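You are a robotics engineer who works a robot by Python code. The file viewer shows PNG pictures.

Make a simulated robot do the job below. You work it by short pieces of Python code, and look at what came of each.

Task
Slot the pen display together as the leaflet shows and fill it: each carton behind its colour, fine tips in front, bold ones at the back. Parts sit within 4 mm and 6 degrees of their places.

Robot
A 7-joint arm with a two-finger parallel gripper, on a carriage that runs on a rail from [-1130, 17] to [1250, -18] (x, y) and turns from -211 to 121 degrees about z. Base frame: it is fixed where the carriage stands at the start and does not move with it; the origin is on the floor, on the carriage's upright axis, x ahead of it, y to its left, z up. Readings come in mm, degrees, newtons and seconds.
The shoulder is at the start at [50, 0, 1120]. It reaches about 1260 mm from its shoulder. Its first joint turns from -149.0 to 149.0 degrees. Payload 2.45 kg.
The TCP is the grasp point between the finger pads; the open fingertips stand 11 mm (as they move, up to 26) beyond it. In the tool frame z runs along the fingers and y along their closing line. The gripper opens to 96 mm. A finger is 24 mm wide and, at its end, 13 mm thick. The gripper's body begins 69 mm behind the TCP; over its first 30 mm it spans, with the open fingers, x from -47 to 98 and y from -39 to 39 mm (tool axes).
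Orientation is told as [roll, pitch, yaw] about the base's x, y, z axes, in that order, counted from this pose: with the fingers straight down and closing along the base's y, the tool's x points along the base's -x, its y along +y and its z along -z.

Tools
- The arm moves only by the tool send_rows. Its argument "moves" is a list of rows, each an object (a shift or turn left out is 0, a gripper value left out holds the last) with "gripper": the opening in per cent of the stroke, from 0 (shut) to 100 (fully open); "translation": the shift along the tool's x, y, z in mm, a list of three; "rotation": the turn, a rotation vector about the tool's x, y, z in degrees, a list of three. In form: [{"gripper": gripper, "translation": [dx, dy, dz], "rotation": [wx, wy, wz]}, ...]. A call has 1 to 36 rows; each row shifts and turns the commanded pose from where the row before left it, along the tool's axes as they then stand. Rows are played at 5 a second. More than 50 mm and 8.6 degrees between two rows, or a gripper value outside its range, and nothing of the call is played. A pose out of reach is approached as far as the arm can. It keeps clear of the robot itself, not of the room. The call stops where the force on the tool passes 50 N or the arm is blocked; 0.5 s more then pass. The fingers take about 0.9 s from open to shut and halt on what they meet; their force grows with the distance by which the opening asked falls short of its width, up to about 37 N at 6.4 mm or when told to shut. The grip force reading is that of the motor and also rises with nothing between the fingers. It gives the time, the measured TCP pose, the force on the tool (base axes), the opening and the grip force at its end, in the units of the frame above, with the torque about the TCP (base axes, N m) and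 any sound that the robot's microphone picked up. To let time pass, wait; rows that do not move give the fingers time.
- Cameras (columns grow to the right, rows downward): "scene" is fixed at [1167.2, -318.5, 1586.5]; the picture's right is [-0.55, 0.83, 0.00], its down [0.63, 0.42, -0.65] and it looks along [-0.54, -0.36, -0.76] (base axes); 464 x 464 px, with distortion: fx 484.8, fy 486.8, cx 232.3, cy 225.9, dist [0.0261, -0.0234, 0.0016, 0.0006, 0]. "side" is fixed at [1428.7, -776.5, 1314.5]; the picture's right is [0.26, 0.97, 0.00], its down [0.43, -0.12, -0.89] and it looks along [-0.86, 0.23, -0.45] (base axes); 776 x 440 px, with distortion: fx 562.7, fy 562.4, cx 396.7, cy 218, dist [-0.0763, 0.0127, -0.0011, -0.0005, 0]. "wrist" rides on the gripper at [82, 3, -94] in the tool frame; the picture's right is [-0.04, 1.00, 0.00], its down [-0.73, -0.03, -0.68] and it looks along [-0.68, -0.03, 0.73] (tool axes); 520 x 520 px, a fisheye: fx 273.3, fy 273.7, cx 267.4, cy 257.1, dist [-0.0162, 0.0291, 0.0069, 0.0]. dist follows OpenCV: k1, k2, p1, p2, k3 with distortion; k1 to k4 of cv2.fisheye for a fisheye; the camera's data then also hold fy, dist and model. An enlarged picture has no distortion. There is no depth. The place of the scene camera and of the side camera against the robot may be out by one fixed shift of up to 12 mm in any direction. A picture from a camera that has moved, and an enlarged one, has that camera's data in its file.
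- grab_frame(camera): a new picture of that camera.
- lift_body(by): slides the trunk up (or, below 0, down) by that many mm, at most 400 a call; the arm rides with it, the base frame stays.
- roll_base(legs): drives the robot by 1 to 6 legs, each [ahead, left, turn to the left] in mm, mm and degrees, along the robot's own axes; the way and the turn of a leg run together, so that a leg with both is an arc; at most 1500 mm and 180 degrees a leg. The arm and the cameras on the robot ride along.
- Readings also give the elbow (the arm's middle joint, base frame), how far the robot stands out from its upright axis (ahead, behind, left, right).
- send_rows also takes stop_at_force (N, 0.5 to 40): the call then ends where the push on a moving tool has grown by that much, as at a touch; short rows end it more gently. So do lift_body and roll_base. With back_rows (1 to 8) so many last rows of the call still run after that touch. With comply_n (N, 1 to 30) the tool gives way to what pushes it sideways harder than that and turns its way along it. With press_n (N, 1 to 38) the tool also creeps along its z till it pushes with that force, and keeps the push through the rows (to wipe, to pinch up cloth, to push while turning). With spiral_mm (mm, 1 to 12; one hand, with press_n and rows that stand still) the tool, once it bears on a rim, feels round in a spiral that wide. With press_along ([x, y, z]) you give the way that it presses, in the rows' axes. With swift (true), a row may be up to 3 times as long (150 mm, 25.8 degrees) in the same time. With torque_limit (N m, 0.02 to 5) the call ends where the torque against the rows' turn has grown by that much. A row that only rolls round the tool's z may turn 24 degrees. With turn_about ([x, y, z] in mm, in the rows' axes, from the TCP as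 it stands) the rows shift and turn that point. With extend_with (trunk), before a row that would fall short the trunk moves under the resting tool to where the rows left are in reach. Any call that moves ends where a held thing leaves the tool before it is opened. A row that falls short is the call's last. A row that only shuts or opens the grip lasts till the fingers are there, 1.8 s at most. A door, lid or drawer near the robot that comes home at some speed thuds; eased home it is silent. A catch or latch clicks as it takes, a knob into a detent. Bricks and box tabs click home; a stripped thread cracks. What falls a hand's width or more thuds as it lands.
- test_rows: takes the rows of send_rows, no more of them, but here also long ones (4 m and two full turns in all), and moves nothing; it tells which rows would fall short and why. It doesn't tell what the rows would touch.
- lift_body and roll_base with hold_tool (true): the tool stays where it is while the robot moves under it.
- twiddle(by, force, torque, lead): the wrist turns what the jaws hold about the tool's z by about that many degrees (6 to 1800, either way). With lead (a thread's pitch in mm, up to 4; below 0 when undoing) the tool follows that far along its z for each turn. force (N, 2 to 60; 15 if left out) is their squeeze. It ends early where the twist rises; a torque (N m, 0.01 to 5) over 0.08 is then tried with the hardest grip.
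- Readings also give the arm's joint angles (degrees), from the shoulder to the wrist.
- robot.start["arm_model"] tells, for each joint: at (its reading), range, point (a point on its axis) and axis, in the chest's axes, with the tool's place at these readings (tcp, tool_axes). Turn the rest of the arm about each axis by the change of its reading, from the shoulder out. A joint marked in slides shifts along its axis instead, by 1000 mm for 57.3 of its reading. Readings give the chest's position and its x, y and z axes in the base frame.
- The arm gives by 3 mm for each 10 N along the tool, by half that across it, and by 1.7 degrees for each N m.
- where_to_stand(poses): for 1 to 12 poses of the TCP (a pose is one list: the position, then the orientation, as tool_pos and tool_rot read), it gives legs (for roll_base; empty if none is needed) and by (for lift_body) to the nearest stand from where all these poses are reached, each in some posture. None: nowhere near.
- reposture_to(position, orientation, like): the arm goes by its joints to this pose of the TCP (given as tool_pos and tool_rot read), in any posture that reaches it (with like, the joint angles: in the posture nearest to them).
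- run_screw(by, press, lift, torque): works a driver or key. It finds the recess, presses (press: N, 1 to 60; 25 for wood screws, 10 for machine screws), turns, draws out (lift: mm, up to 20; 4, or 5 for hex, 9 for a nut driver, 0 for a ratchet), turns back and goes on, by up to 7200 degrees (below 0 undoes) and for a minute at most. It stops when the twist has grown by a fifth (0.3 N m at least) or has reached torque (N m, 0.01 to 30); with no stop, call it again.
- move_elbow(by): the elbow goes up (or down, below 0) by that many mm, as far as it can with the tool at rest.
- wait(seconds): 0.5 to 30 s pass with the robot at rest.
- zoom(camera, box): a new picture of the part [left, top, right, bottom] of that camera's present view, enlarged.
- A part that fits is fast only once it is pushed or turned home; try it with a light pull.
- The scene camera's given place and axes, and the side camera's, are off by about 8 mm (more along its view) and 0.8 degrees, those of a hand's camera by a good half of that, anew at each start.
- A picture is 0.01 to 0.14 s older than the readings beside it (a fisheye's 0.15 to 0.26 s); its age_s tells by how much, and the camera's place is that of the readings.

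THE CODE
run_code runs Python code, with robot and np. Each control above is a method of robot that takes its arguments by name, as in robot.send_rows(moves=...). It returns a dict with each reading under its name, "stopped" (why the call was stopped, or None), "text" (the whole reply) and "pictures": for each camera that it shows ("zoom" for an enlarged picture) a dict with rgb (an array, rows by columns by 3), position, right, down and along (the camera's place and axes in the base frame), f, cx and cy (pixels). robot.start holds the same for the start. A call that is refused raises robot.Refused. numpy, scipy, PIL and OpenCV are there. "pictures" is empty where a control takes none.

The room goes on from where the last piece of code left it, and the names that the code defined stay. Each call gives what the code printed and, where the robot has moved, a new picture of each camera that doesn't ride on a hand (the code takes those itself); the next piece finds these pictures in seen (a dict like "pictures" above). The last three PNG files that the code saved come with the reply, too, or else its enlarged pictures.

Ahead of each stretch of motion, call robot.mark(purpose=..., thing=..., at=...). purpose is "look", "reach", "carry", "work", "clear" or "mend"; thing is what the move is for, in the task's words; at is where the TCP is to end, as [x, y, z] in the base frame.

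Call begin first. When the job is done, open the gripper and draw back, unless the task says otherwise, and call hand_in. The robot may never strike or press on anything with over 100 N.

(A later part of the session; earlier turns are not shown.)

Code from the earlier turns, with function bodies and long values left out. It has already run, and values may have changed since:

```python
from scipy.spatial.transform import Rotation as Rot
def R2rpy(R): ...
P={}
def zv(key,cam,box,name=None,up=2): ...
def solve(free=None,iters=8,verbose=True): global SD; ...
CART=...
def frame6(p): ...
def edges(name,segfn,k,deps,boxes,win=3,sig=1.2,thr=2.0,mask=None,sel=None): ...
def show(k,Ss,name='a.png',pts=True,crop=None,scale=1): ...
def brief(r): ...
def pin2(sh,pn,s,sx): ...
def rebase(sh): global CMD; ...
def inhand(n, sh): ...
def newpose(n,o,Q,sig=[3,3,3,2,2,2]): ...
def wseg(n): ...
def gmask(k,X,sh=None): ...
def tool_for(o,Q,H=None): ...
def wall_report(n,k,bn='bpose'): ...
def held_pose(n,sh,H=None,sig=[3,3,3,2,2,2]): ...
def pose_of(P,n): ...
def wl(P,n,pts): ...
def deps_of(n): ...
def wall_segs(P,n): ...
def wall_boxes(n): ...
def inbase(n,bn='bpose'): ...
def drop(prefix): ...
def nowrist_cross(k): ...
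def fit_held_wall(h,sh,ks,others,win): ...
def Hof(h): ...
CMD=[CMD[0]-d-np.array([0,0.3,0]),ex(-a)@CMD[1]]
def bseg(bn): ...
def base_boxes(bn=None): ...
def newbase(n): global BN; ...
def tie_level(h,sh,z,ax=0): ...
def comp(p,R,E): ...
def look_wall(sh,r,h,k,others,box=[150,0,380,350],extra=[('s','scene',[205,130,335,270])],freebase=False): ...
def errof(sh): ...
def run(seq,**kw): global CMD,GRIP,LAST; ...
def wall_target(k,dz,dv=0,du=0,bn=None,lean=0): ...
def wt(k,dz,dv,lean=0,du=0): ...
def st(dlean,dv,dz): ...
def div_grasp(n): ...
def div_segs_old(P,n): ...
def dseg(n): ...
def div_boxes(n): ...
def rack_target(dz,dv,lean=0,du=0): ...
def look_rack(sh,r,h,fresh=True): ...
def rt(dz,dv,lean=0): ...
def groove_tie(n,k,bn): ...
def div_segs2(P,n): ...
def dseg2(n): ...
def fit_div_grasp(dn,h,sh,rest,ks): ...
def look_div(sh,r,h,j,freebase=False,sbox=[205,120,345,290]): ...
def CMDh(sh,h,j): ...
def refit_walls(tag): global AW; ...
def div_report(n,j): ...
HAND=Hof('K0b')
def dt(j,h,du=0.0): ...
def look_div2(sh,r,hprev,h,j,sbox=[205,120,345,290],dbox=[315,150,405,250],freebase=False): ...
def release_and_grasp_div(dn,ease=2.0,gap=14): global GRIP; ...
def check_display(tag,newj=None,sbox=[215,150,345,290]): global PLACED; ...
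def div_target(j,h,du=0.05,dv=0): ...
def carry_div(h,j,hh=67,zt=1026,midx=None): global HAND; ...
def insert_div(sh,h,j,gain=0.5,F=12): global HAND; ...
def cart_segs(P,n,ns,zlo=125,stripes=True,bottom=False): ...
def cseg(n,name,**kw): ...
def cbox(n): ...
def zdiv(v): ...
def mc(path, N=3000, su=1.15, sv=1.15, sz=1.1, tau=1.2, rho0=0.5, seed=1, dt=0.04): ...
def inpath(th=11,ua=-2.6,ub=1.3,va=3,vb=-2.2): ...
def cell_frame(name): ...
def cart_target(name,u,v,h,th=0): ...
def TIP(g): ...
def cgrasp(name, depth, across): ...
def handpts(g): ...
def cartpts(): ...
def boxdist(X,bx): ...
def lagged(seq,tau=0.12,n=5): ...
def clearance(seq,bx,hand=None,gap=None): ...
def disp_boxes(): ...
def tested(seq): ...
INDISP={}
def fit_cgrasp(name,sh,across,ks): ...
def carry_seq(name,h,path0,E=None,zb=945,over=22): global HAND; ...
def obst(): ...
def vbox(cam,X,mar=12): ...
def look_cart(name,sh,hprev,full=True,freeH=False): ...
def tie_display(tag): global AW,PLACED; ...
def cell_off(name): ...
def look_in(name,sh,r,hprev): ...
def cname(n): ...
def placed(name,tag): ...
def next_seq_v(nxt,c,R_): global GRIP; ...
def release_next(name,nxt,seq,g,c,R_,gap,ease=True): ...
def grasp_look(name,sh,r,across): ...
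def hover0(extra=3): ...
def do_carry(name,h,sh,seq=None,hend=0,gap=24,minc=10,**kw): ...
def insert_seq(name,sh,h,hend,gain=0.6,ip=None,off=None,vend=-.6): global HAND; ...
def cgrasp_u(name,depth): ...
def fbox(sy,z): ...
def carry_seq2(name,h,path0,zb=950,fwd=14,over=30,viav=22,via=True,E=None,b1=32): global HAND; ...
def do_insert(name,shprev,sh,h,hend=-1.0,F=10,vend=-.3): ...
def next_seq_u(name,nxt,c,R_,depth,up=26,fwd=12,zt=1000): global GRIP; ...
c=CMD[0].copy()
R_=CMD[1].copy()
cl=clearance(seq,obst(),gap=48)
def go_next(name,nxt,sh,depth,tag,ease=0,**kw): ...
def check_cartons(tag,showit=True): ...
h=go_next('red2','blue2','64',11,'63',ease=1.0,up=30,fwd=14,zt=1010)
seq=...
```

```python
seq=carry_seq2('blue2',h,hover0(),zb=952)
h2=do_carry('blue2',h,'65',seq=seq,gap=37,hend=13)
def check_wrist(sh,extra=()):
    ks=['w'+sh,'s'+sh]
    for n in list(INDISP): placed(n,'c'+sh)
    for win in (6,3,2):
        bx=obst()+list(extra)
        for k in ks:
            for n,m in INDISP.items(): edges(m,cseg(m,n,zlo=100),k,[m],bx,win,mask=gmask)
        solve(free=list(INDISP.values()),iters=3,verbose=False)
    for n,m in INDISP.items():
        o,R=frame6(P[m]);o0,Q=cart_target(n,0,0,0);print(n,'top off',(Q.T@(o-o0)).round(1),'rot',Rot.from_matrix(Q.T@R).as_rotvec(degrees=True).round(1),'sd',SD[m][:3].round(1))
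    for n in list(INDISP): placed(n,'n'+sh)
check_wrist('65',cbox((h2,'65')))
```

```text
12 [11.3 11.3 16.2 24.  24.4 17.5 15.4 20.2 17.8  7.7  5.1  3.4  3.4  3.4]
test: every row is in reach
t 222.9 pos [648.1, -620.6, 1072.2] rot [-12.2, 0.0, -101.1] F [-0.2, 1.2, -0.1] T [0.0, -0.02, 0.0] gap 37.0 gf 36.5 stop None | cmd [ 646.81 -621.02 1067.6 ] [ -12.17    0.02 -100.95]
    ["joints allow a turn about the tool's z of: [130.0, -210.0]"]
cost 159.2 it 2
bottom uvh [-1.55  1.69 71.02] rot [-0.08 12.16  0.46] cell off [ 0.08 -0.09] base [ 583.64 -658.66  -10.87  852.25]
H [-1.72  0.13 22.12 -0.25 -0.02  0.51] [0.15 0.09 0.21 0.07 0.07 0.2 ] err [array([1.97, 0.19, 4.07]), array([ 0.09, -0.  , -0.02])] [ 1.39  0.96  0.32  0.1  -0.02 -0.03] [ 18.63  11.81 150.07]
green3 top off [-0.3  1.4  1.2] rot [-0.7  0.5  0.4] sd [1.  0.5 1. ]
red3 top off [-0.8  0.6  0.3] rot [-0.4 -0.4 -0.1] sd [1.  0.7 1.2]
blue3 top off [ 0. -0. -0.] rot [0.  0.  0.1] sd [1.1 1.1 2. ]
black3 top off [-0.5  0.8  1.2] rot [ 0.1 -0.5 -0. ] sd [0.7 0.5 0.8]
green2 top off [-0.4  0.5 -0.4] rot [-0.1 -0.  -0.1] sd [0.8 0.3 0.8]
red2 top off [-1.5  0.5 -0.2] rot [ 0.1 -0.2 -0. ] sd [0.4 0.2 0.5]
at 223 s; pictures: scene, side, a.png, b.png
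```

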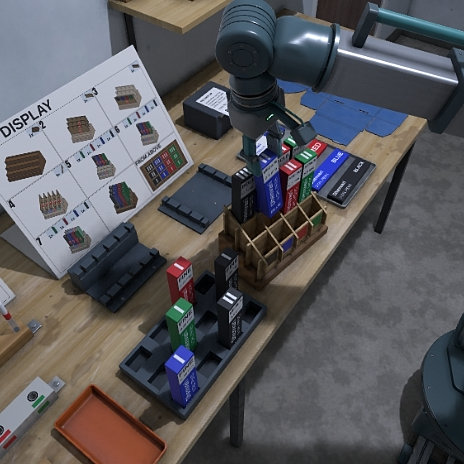

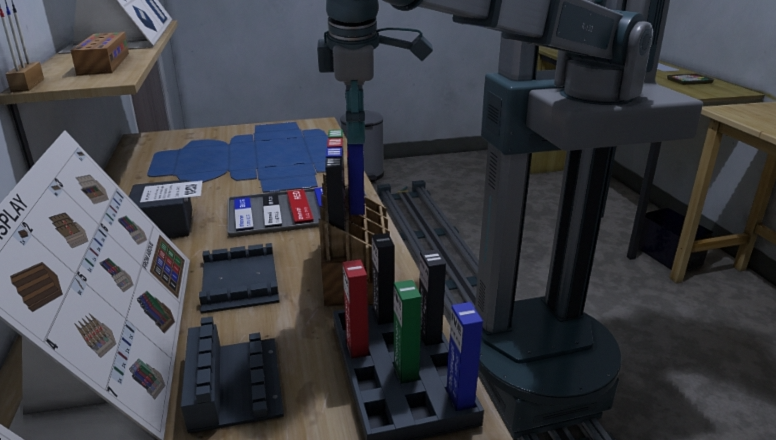

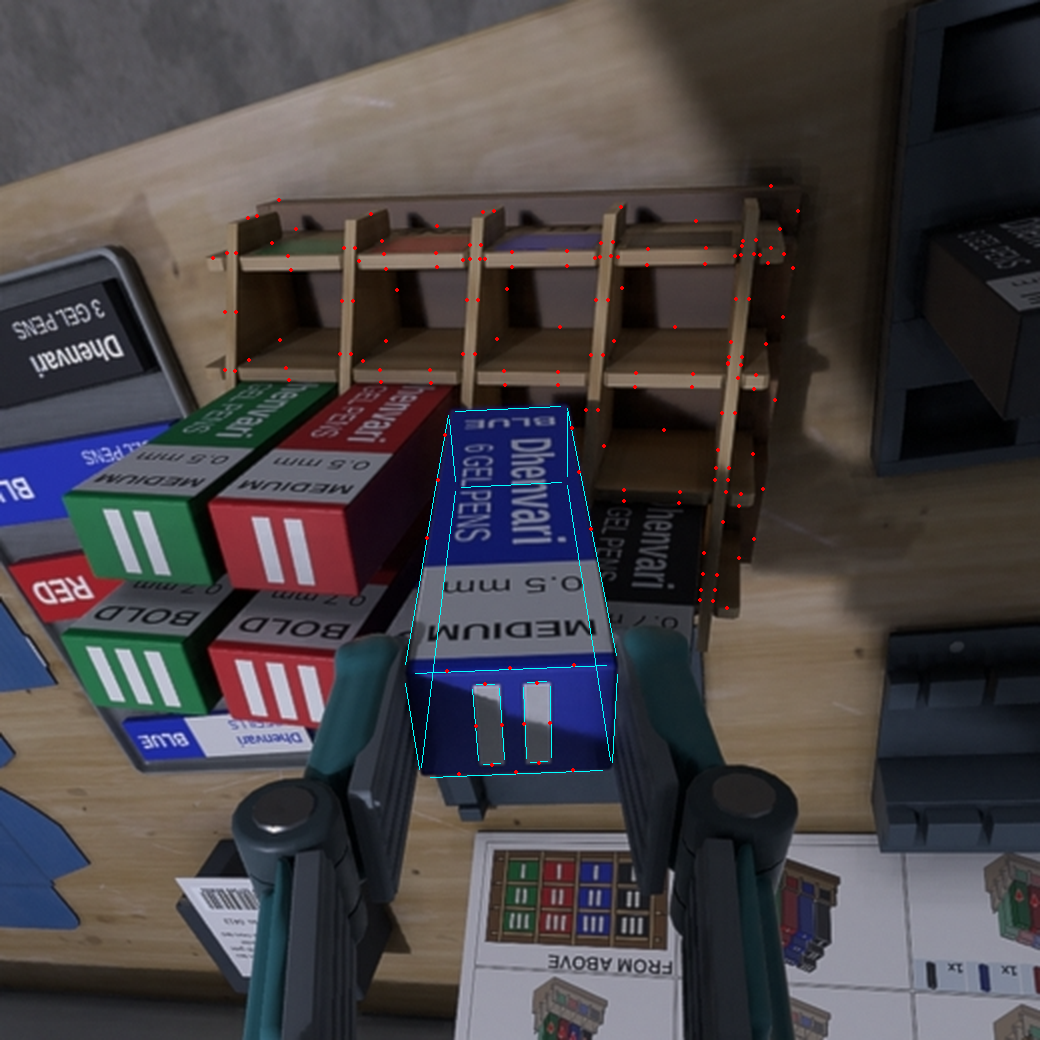

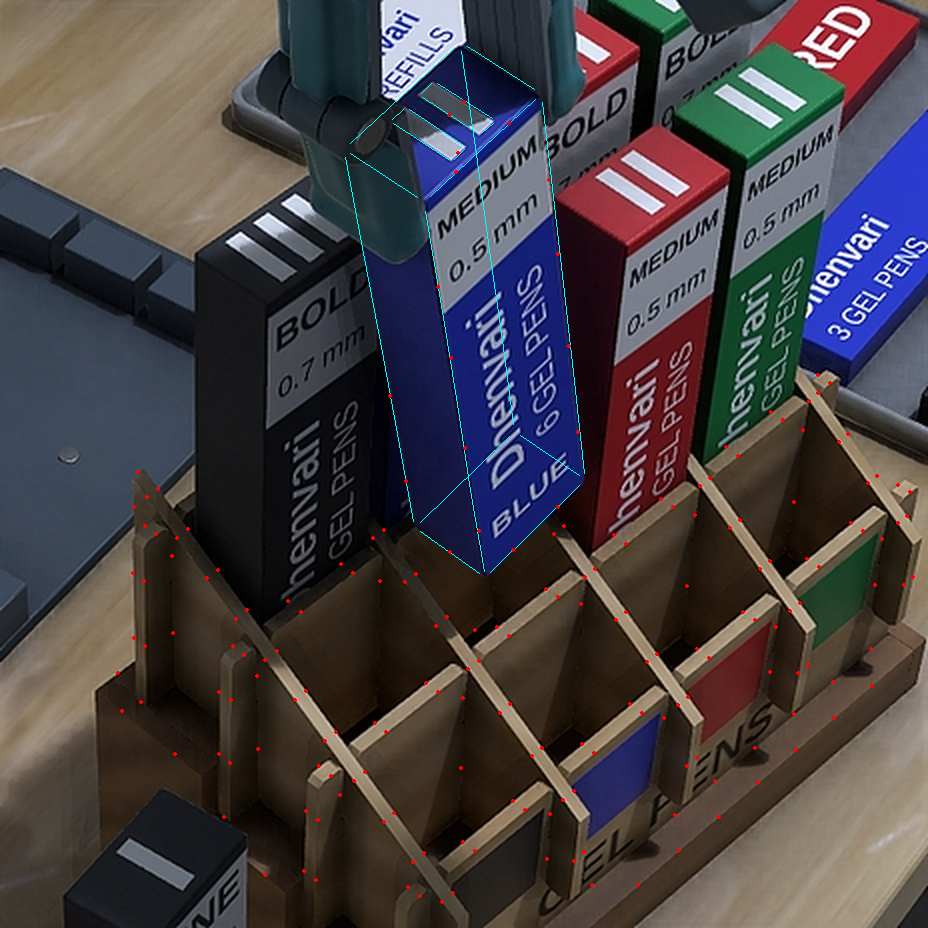

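```python
hend=32.4-P[h2][2]+2.2;print(hend)
r,h3,b=do_insert('blue2','65','66',h2,hend=hend,F=9)
```

```text
12.483845936387166
test: every row is in reach
t 227.1 pos [614.4, -616.8, 1016.1] rot [-0.2, 0.5, -101.4] F [-0.8, 0.5, -0.7] T [-0.03, 0.02, -0.01] gap 37.0 gf 36.8 stop None | cmd [ 613.51 -617.17 1013.71] [  -0.02    0.23 -101.38]
    ["joints allow a turn about the tool's z of: [130.0, -200.0]"]
cost 202.4 it 2
bottom uvh [-1.22  0.87 12.8 ] rot [0.8  0.04 0.39] cell off [0.13 0.09] base [ 583.63 -658.81  -10.9   852.25]
H [-1.5   0.07 21.77  0.22 -0.13  0.88] [0.16 0.09 0.22 0.13 0.11 0.19] err [array([-0.46, -0.65,  3.22]), array([ 0.36,  0.08, -0.01])] [-1.35  0.11  1.33  0.01  0.04  0.02] [ 18.63  11.81 150.07]
at 227 s; pictures: scene, side, b.png, c.png
```

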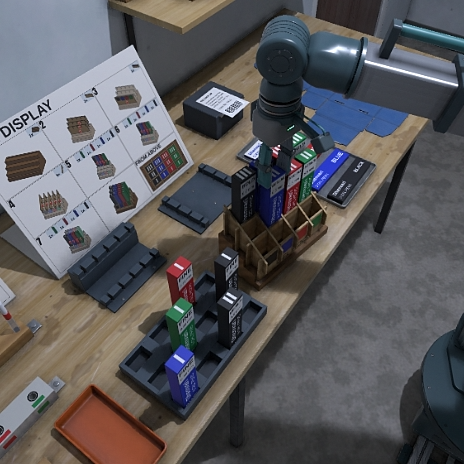

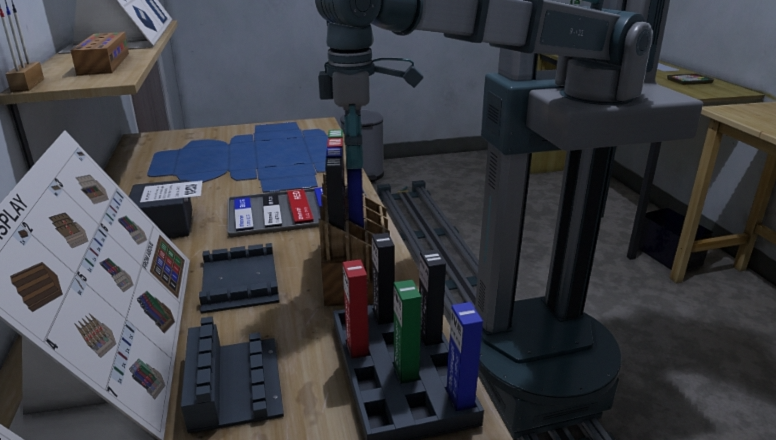

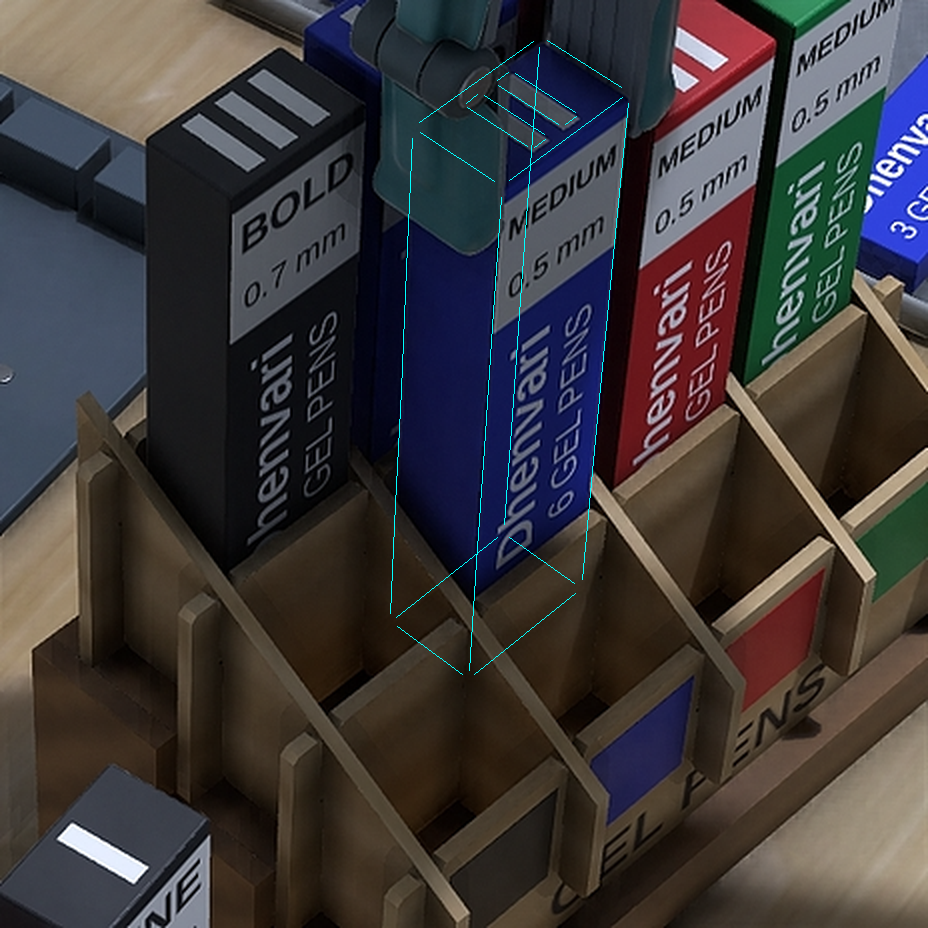

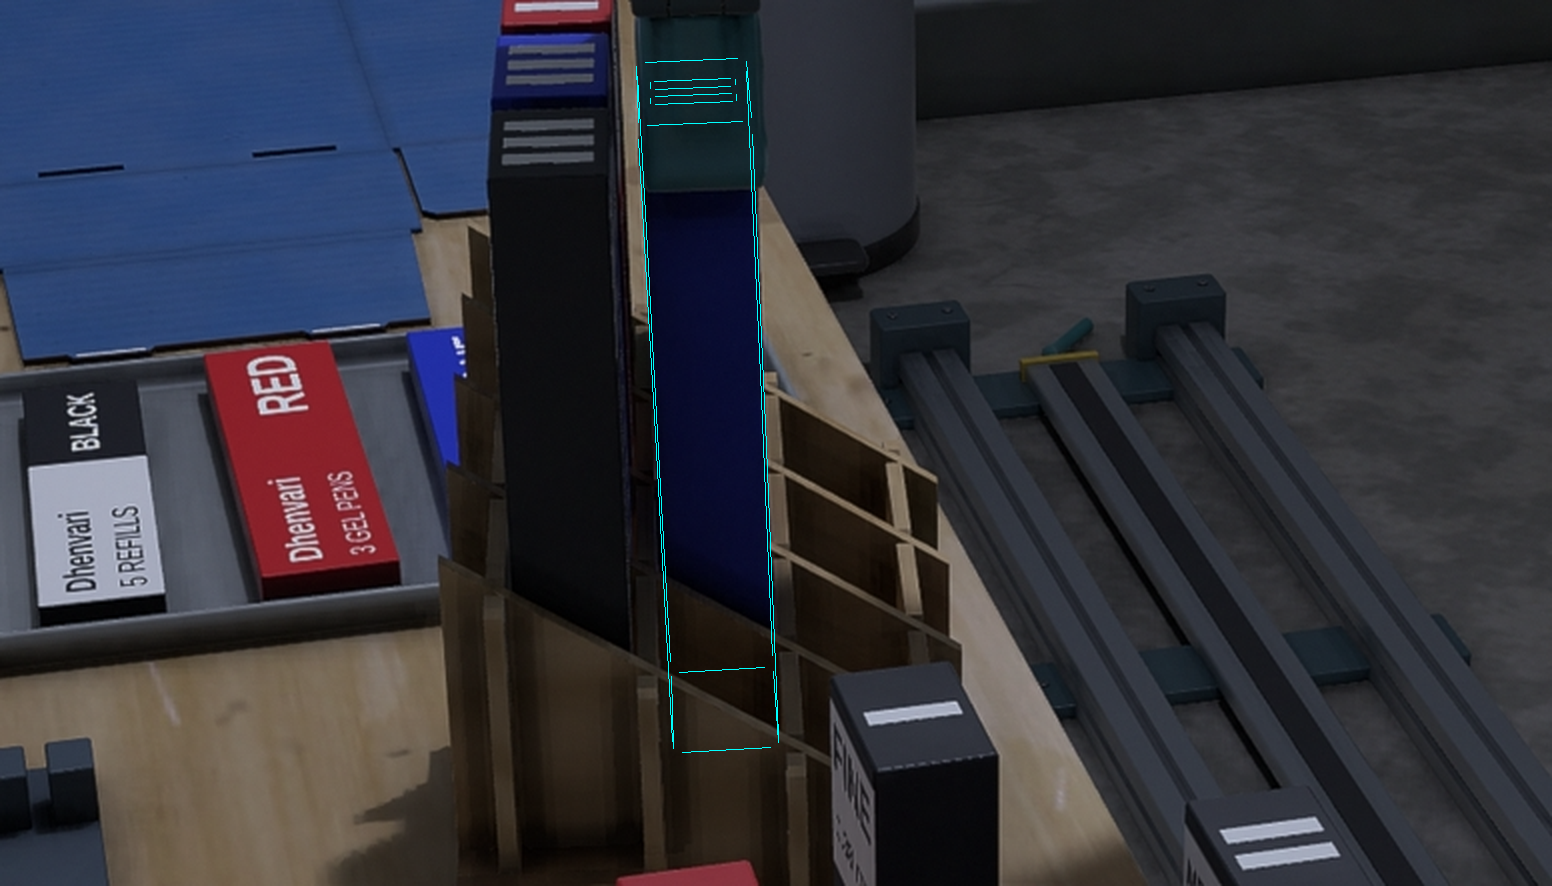

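```python
def go_next(name,nxt,sh,depth,tag,ease=0,**kw):
    placed(name,tag)
    c=CMD[0]+[0,0,ease];R_=CMD[1].copy()
    seq,g=next_seq_u(name,nxt,c,R_,depth,**kw);cl=clearance(seq,obst(),gap=48);print(len(seq),cl);tested(seq)
    assert cl[1:].min()>3.0 and cl[2:-6].min()>9
    r=release_next(name,nxt,seq,g,c,R_,48,ease=False)
    return grasp_look(nxt,sh,r,'u')
h=go_next('blue2','black2','67',10.5,'66',ease=0,up=24,fwd=11,zt=1000)
```

```text
11 [ 0.6  6.  17.6 16.5 19.2 50.6 42.7 23.4  6.4  4.3  4.5  5.   5. ]
test: every row is in reach
t 227.7 pos [614.6, -616.8, 1016.0] rot [-0.2, 0.5, -101.4] F [0.1, -0.5, 0.0] T [0.0, -0.01, 0.02] gap 47.9 gf 0.1 stop None | cmd [ 613.51 -617.17 1013.71] [  -0.02    0.23 -101.38]
    ['mean force: [0.02, -0.17, -0.39]', "joints allow a turn about the tool's z of: [130.0, -200.0]"]
t 231.6 pos [829.0, -560.8, 950.1] rot [-0.2, 0.3, -90.8] F [0.1, 0.7, -0.2] T [0.03, -0.02, 0.0] gap 37.1 gf 35.4 stop None | cmd [ 830.41 -559.97  946.5 ] [  0.     0.   -90.85]
    ['mean force: [0.0, -0.01, -0.01]', "joints allow a turn about the tool's z of: [130.0, -210.0]"]
cost 61.8 it 2
H [ 1.08  0.13 23.42 -0.38 -0.3   0.13] [0.14 0.1  0.22 0.08 0.1  0.17] err [array([-1.02, -1.79,  4.05]), array([ 0.35,  0.07, -0.07])] [-0.39  0.08 -0.84 -0.01  0.01 -0.  ]
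at 232 s; pictures: scene, side, a.png
```

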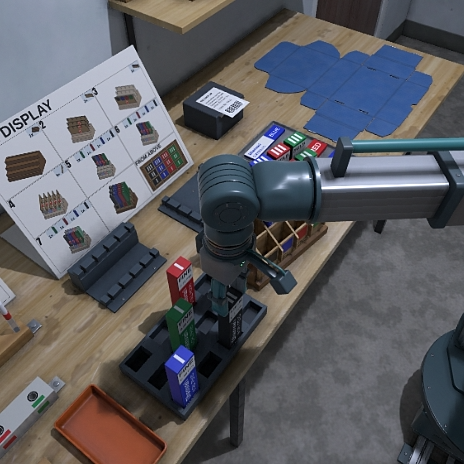

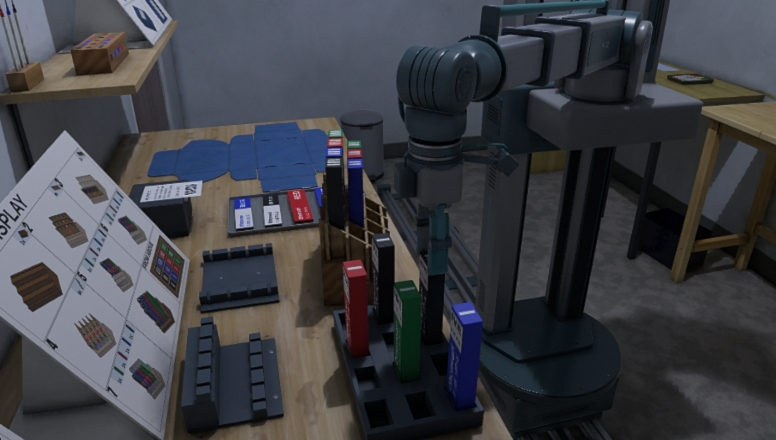

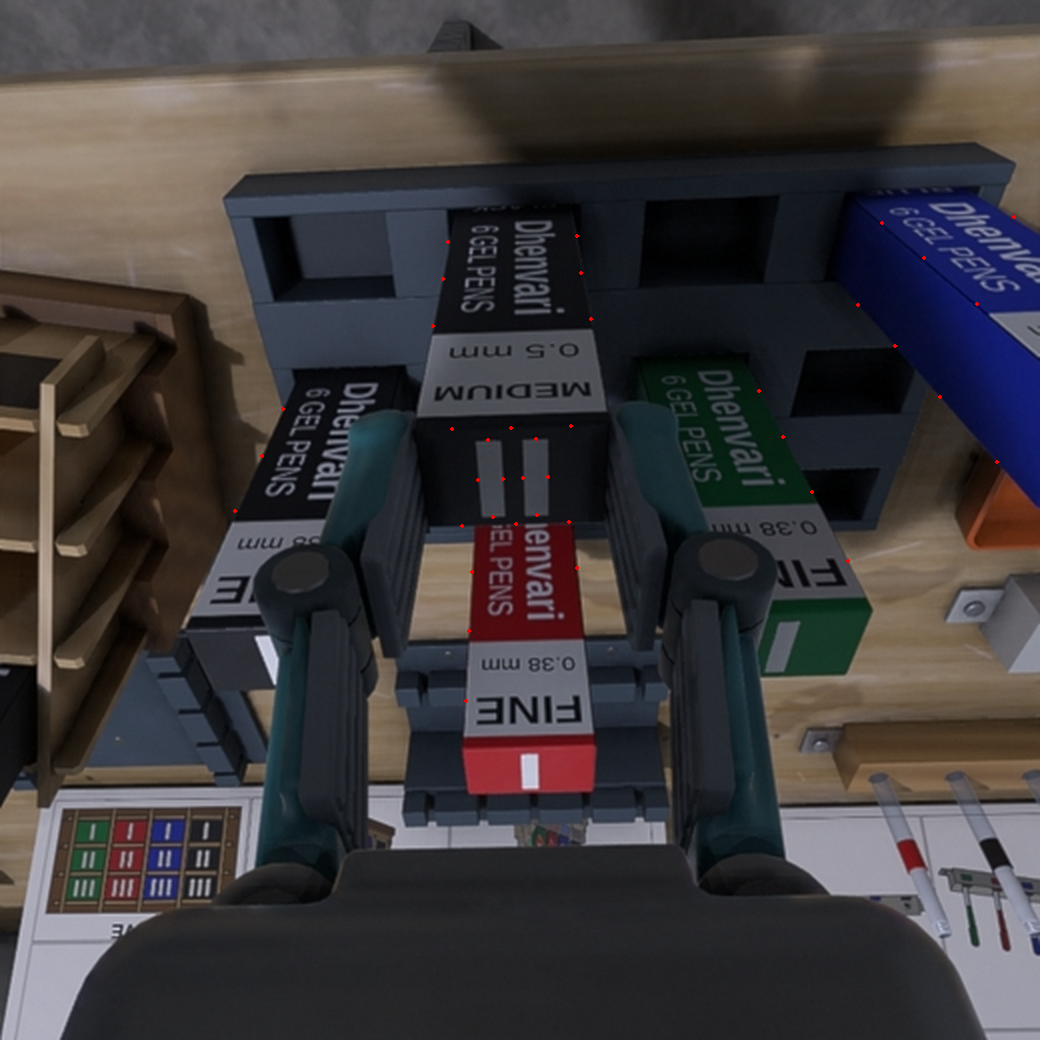

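```python
seq=carry_seq2('black2',h,hover0(),zb=946,via=False,fwd=14,over=34,b1=40)
h2=do_carry('black2',h,'68',seq=seq,gap=37,hend=11)
check_wrist('68',cbox((h2,'68')))
```

```text
12 [30.5 30.5 33.1 37.4 33.2 20.   8.7  8.3 16.3  7.7  5.2  3.5  3.5  3.5]
test: every row is in reach
Traceback (most recent call last):
  File "code109", line 2, in <module>
    h2=do_carry('black2',h,'68',seq=seq,gap=37,hend=11)
  File "code86", line 6, in do_carry
    assert cl[3:-5].min()>minc and cl.min()>1.5
           ^^^^^^^^^^^^^^^^^^^^^^^^^^^^^^^^^^^^
AssertionError
at 232 s; pictures: scene, side
```

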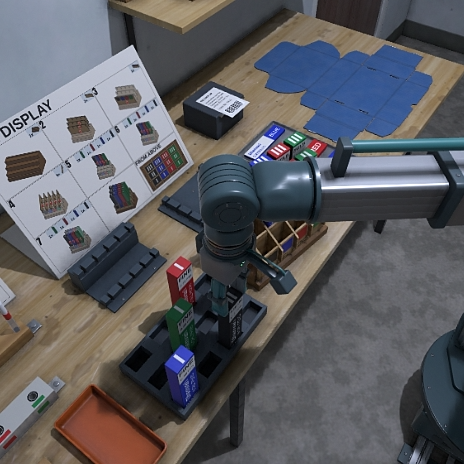

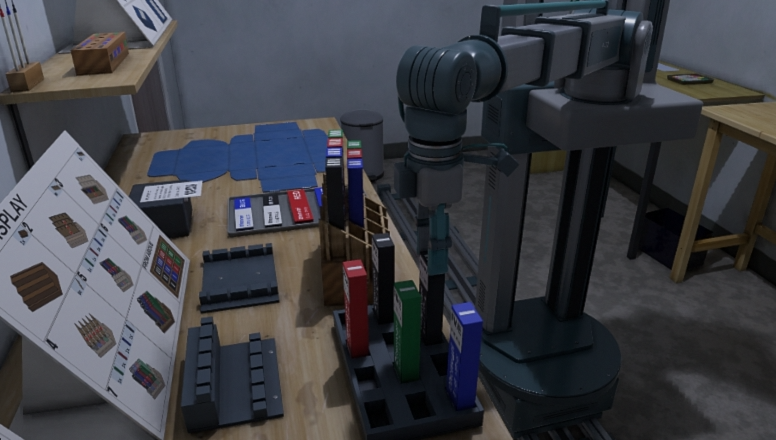

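```python
seq=carry_seq2('black2',h,hover0(),zb=952,via=False,fwd=18,over=42,b1=36)
h2=do_carry('black2',h,'68',seq=seq,gap=37,hend=11,minc=12)
check_wrist('68',cbox((h2,'68')))
```

```text
12 [30.5 30.5 33.5 37.4 35.2 24.1 15.6 14.9 15.2  7.7  5.2  3.5  3.5  3.5]
test: every row is in reach
t 234.5 pos [691.6, -632.2, 1074.3] rot [-12.0, 0.6, -101.0] F [-0.7, 0.2, -0.6] T [0.01, -0.01, -0.02] gap 37.1 gf 35.1 stop None | cmd [ 690.52 -631.92 1069.54] [ -12.3     0.35 -101.11]
    ["joints allow a turn about the tool's z of: [130.0, -210.0]"]
cost 139.1 it 2
bottom uvh [ 1.26  2.45 70.43] rot [ 0.24 11.43  0.04] cell off [ 0.17 -0.06] base [ 583.61 -658.65  -10.89  852.25]
H [ 1.   -0.   23.55 -0.45 -0.53 -0.01] [0.15 0.09 0.22 0.07 0.07 0.21] err [array([ 2.59, -0.64,  3.3 ]), array([ 0.26, -0.4 ,  0.15])] [-0.63 -0.5   1.27 -0.02 -0.01 -0.03] [ 18.63  11.81 150.07]
green3 top off [-0.5  0.8  0.2] rot [0.1 0.2 0.6] sd [1.2 0.9 1.1]
red3 top off [-0.4  0.7  0.1] rot [-0.3 -0.  -0.2] sd [1.1 0.5 1.1]
blue3 top off [-0.2  0.1  0.2] rot [-0.1 -0.1 -0.2] sd [1.  0.7 1.2]
black3 top off [-0.5  0.4 -0. ] rot [-0.2 -0.1 -1. ] sd [1.1 1.1 2. ]
green2 top off [-1.   2.3 -2.2] rot [-1.9 -1.5 -3.8] sd [0.9 0.4 0.9]
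red2 top off [-1.   0.7  0. ] rot [-0.1  0.2 -0.3] sd [0.6 0.3 0.7]
blue2 top off [-0.4  1.   0.4] rot [ 0.2 -0.3  0.1] sd [0.4 0.2 0.6]
at 235 s; pictures: scene, side, a.png, b.png
```

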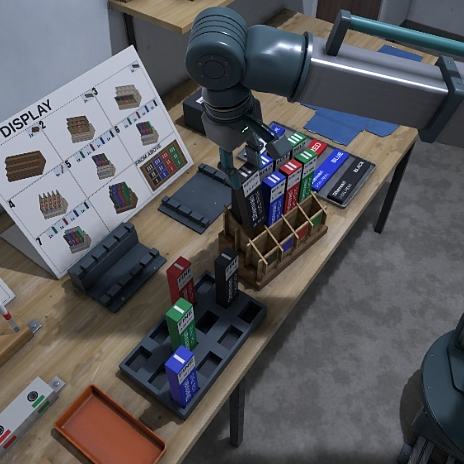

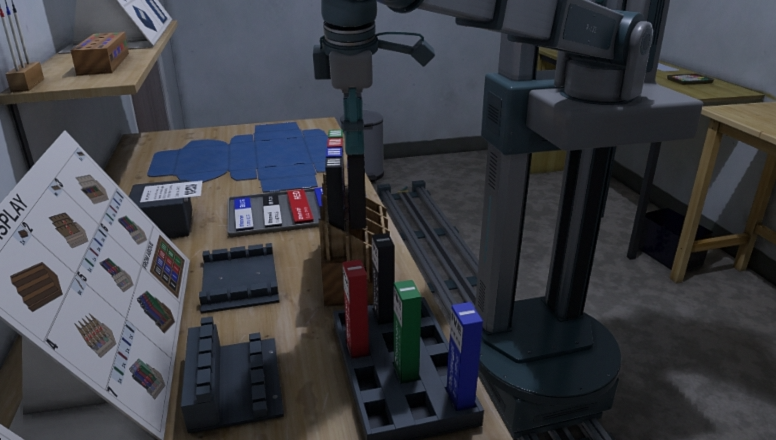

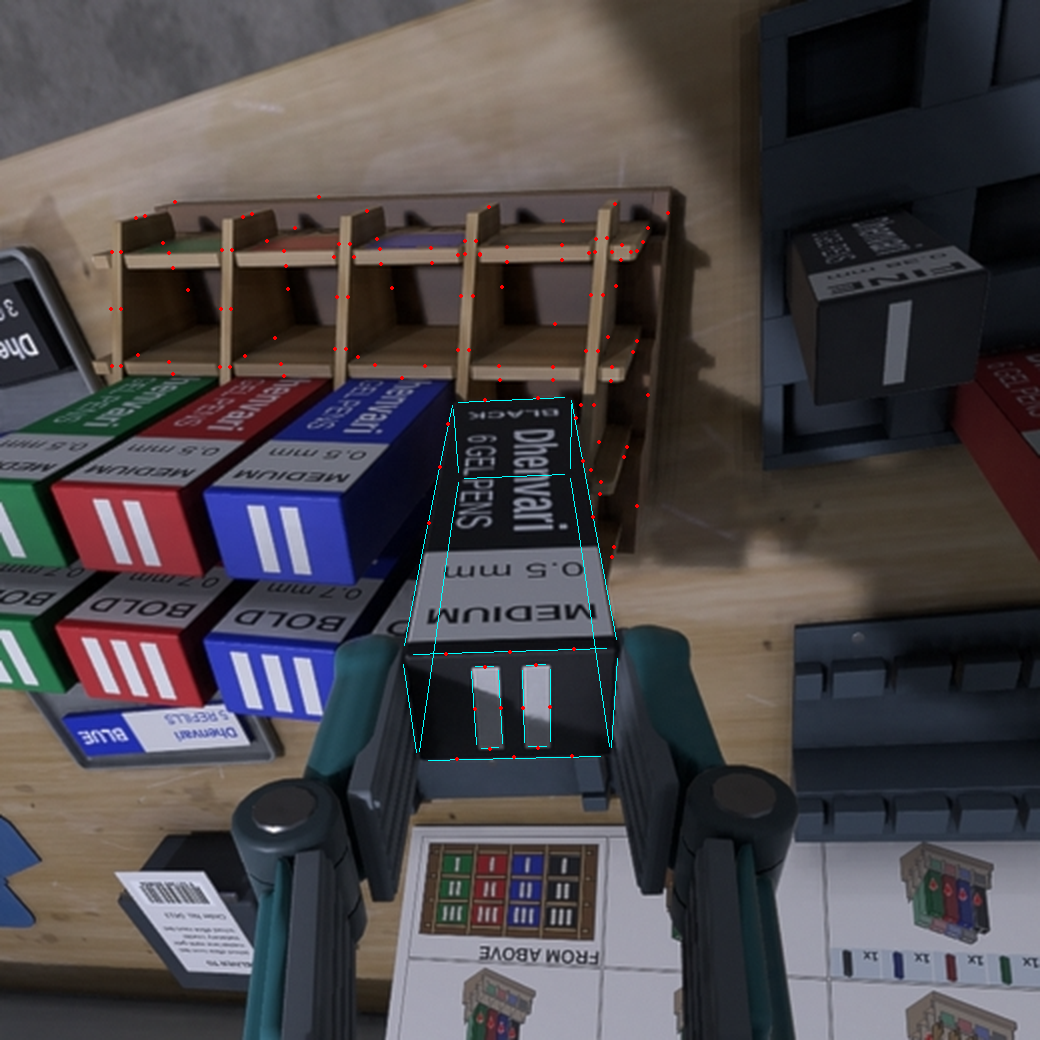

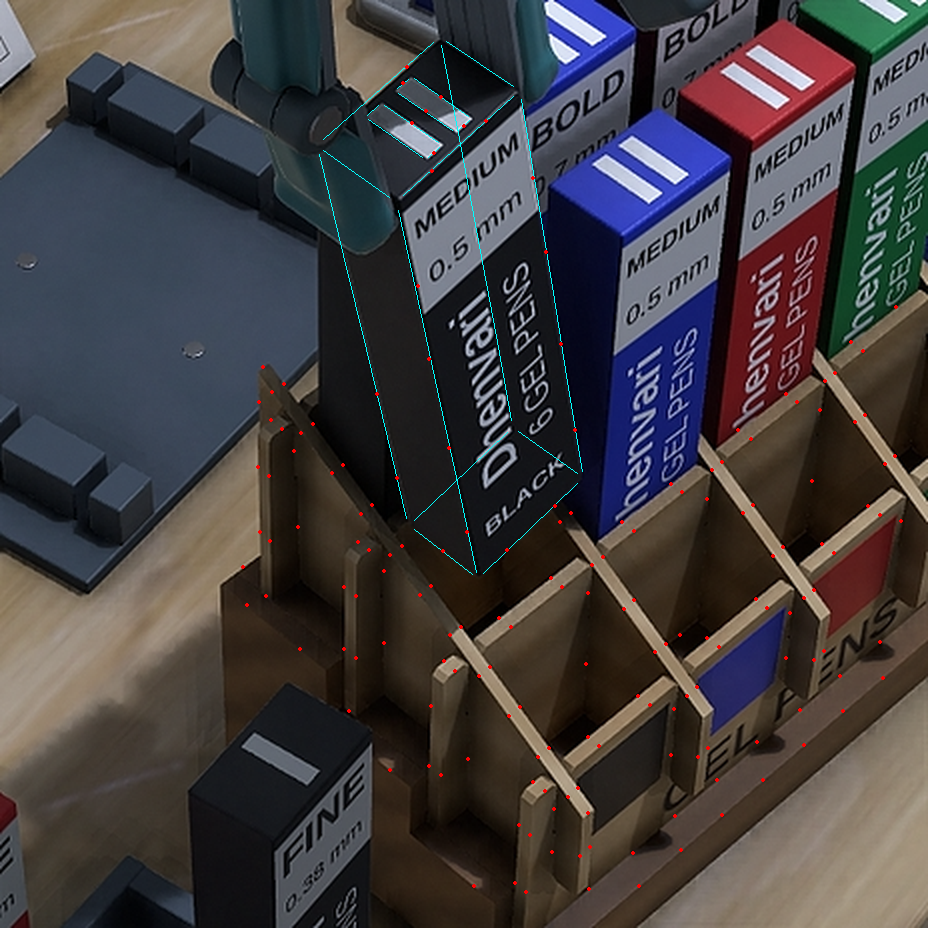

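```python
hend=32.4-P[h2][2]+2.2;print(hend)
r,h3,b=do_insert('black2','68','69',h2,hend=hend,F=9,vend=0.2)
```

```text
11.052139313764986
test: every row is in reach
t 239.4 pos [656.9, -627.4, 1017.5] rot [-0.6, 0.7, -100.9] F [-0.6, -1.0, -0.5] T [-0.03, 0.02, 0.0] gap 37.1 gf 35.3 stop None | cmd [ 656.94 -627.68 1013.88] [  -0.61    0.37 -100.91]
    ["joints allow a turn about the tool's z of: [130.0, -210.0]"]
cost 163.5 it 2
bottom uvh [-1.72  1.37 11.09] rot [0.42 0.12 0.1 ] cell off [-0.21  0.31] base [ 583.45 -658.67  -10.9   852.25]
H [ 1.1  -0.01 22.9  -0.38 -0.5   0.08] [0.15 0.09 0.22 0.12 0.11 0.2 ] err [array([-0.67,  0.41,  2.45]), array([ 0.43, -0.07,  0.03])] [-0.97  0.8  -0.07  0.01  0.03  0.02] [ 18.63  11.81 150.07]
at 239 s; pictures: scene, side, b.png, c.png
```

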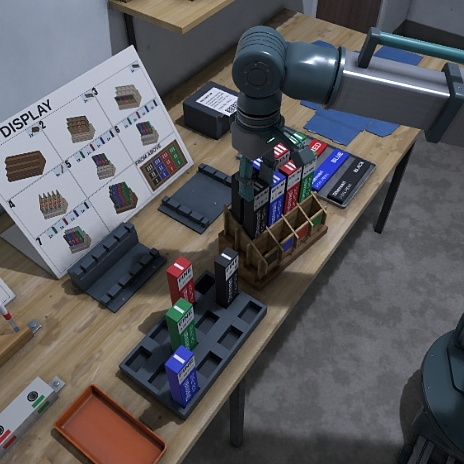

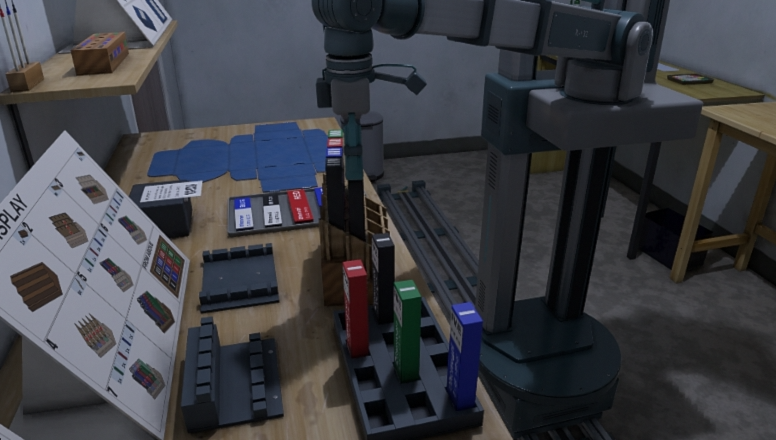

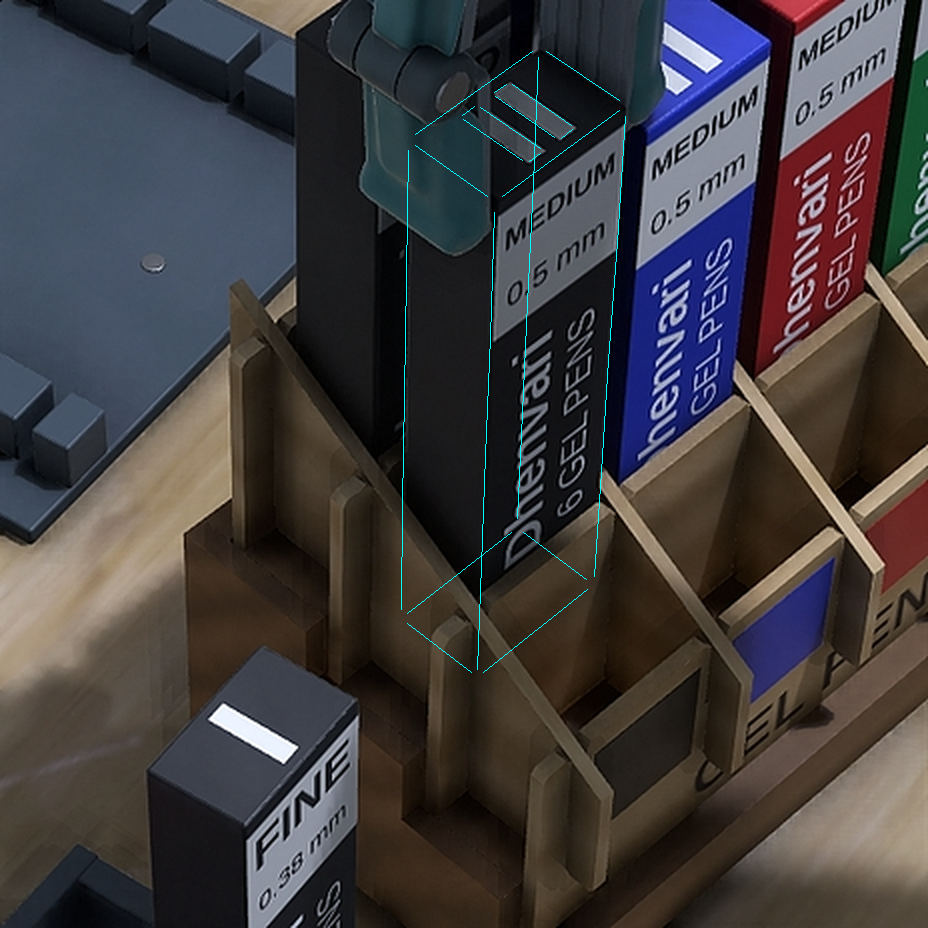

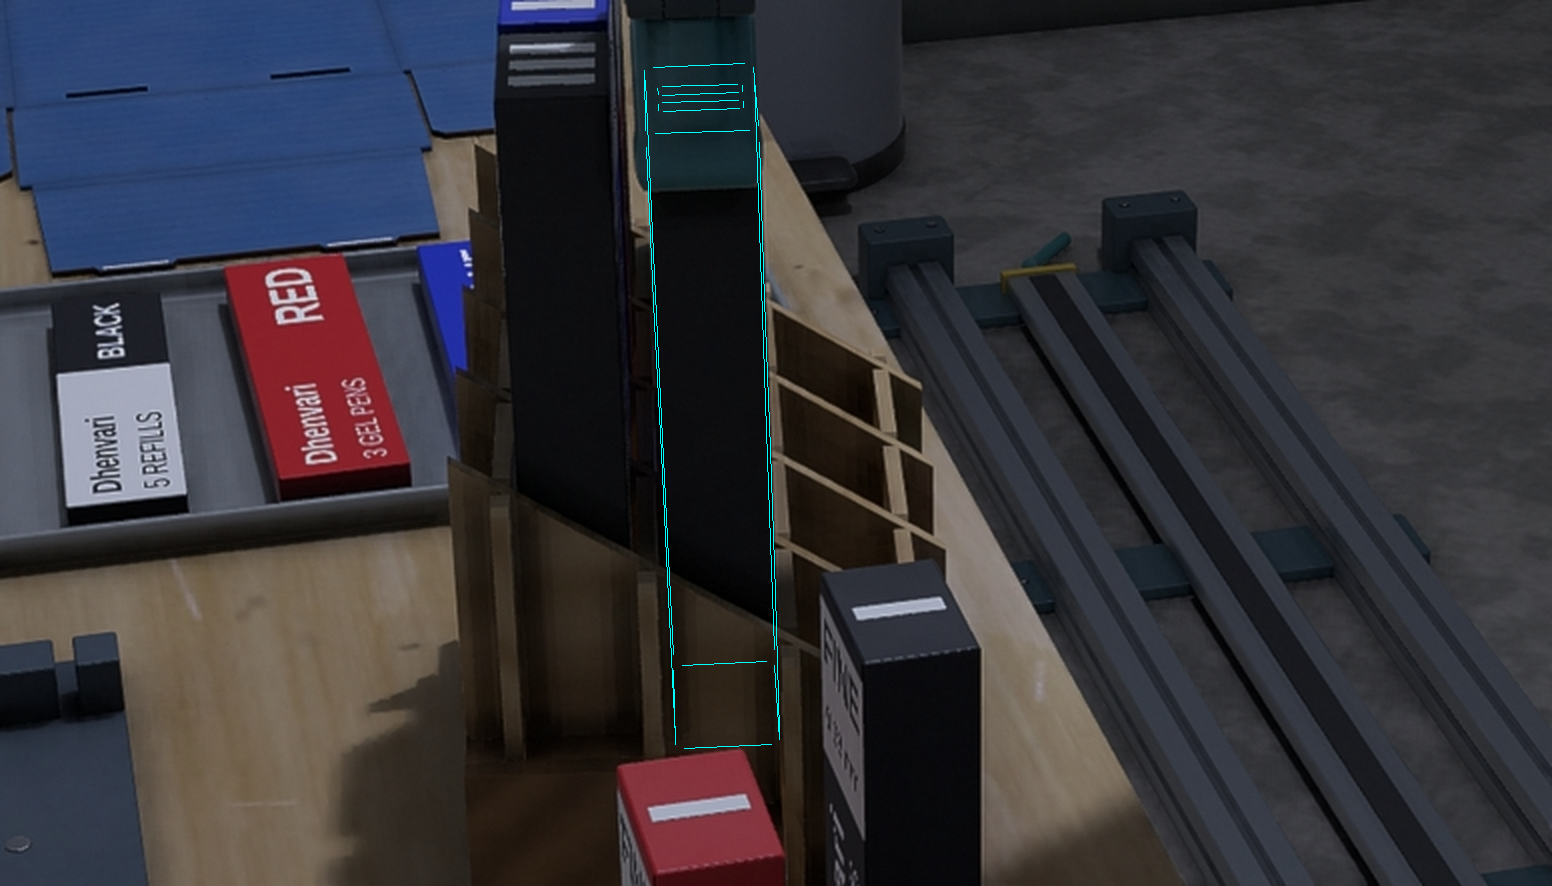

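```python
h=go_next('black2','green1','70',14,'69',ease=0,up=24,fwd=11,zt=998)
```

```text
11 [ 1.3  6.7 15.3 14.5 19.8 49.8 41.7 21.9  5.2  3.9  4.4  4.9  4.9]
test: every row is in reach
t 240.4 pos [656.8, -627.5, 1017.5] rot [-0.6, 0.7, -100.9] F [0.6, 0.2, 0.0] T [-0.01, 0.02, 0.0] gap 48.4 gf 0.1 stop None | cmd [ 656.94 -627.68 1013.88] [  -0.61    0.37 -100.91]
    ['mean force: [0.18, -0.09, -0.17]', "joints allow a turn about the tool's z of: [130.0, -210.0]"]
t 244.4 pos [890.9, -613.7, 947.2] rot [0.0, 0.0, -90.9] F [0.1, -0.2, 1.1] T [-0.03, 0.04, -0.05] gap 37.0 gf 35.4 stop None | cmd [ 891.5  -613.05  943.  ] [  0.     0.   -90.85]
    ['mean force: [0.06, -0.23, -0.06]', "joints allow a turn about the tool's z of: [130.0, -210.0]"]
cost 47.9 it 2
H [ 1.02  0.13 19.21  0.05 -0.52 -0.17] [0.11 0.13 0.2  0.08 0.11 0.15] err [array([-0.94, -1.46,  3.4 ]), array([-0.04,  0.08, -0.07])] [-1.29 -0.37  0.91  0.02 -0.02 -0.02]
at 244 s; pictures: scene, side, a.png
```

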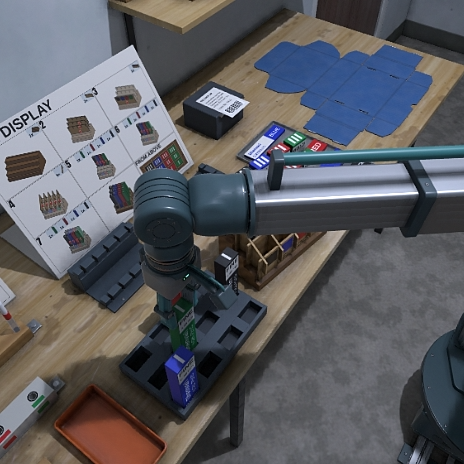

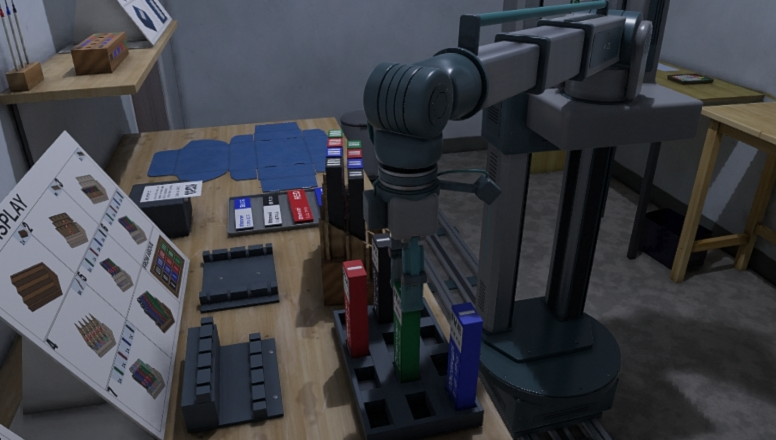

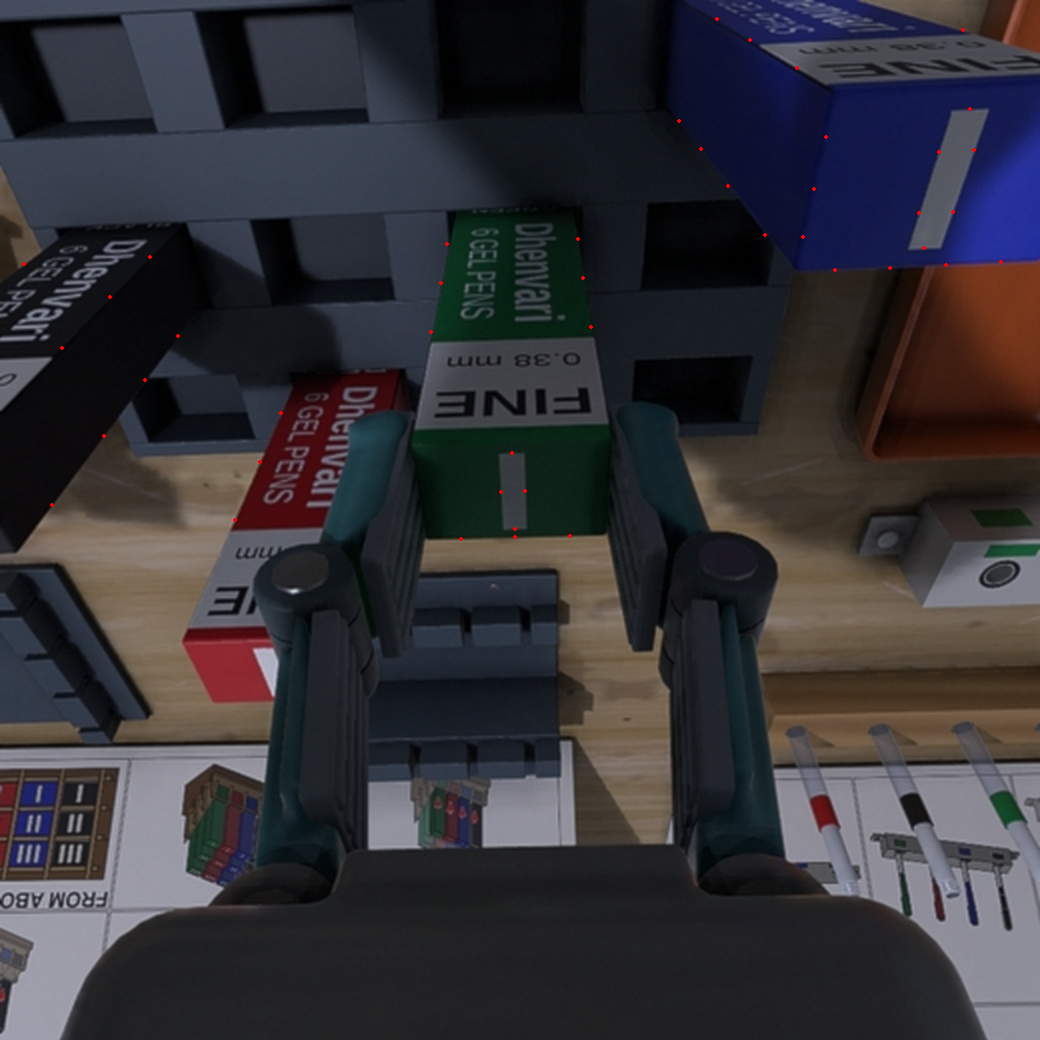

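```python
seq=carry_seq2('green1',h,hover0(),zb=950,viav=24,b1=45)
h2=do_carry('green1',h,'71',seq=seq,gap=37,hend=0,minc=11)
check_wrist('71',cbox((h2,'71')))
```

```text
16 [29.9 29.9 31.3 35.5 35.8 33.6 22.9 17.1 14.8 23.4 25.2 24.  21.7 15.5  7.2  3.4  3.4  3.4]
test: every row is in reach
t 248.1 pos [565.6, -575.4, 1049.9] rot [-12.5, 0.2, -101.0] F [0.6, 1.0, -0.5] T [-0.01, -0.01, -0.01] gap 37.0 gf 34.7 stop None | cmd [ 564.32 -576.21 1045.46] [ -12.52   -0.01 -100.72]
    ["joints allow a turn about the tool's z of: [140.0, -200.0]"]
cost 160.6 it 2
bottom uvh [-0.01  2.93 70.24] rot [ 0.13 11.94  0.25] cell off [-0.12  0.16] base [ 583.21 -658.79  -10.9   852.25]
H [ 0.79  0.03 19.56 -0.21 -0.55  0.21] [0.16 0.11 0.23 0.07 0.09 0.18] err [array([ 2.75, -0.03,  3.03]), array([ 0.31, -0.1 , -0.2 ])] [ 1.66  1.    0.22  0.09 -0.05  0.02] [ 18.63  11.81 150.07]
green3 top off [-1.5  1.  -1.2] rot [ 0.8 -0.2  1.1] sd [0.6 1.  1.1]
red3 top off [-1.   0.3 -0.6] rot [ 0.   0.1 -1.1] sd [0.2 0.3 0.3]
blue3 top off [-0.1 -0.3  0.1] rot [ 0.2  0.1 -0.1] sd [1.1 0.6 1.1]
black3 top off [-0.7 -0.5 -0.9] rot [0.3 0.  0.2] sd [0.2 0.3 0.4]
green2 top off [-0.3  0.4  0. ] rot [0.  0.  0.4] sd [1.1 1.  2. ]
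red2 top off [-0.1  1.3  0.9] rot [ 0.5 -0.7 -0. ] sd [0.7 0.4 0.8]
blue2 top off [-0.9  0.5 -0.6] rot [ 0.1 -0.1 -0.1] sd [0.1 0.1 0.2]
black2 top off [-2.   1.  -0.6] rot [-0.  -0.3  0.1] sd [0.1 0.1 0.2]
at 248 s; pictures: scene, side, a.png, b.png
```

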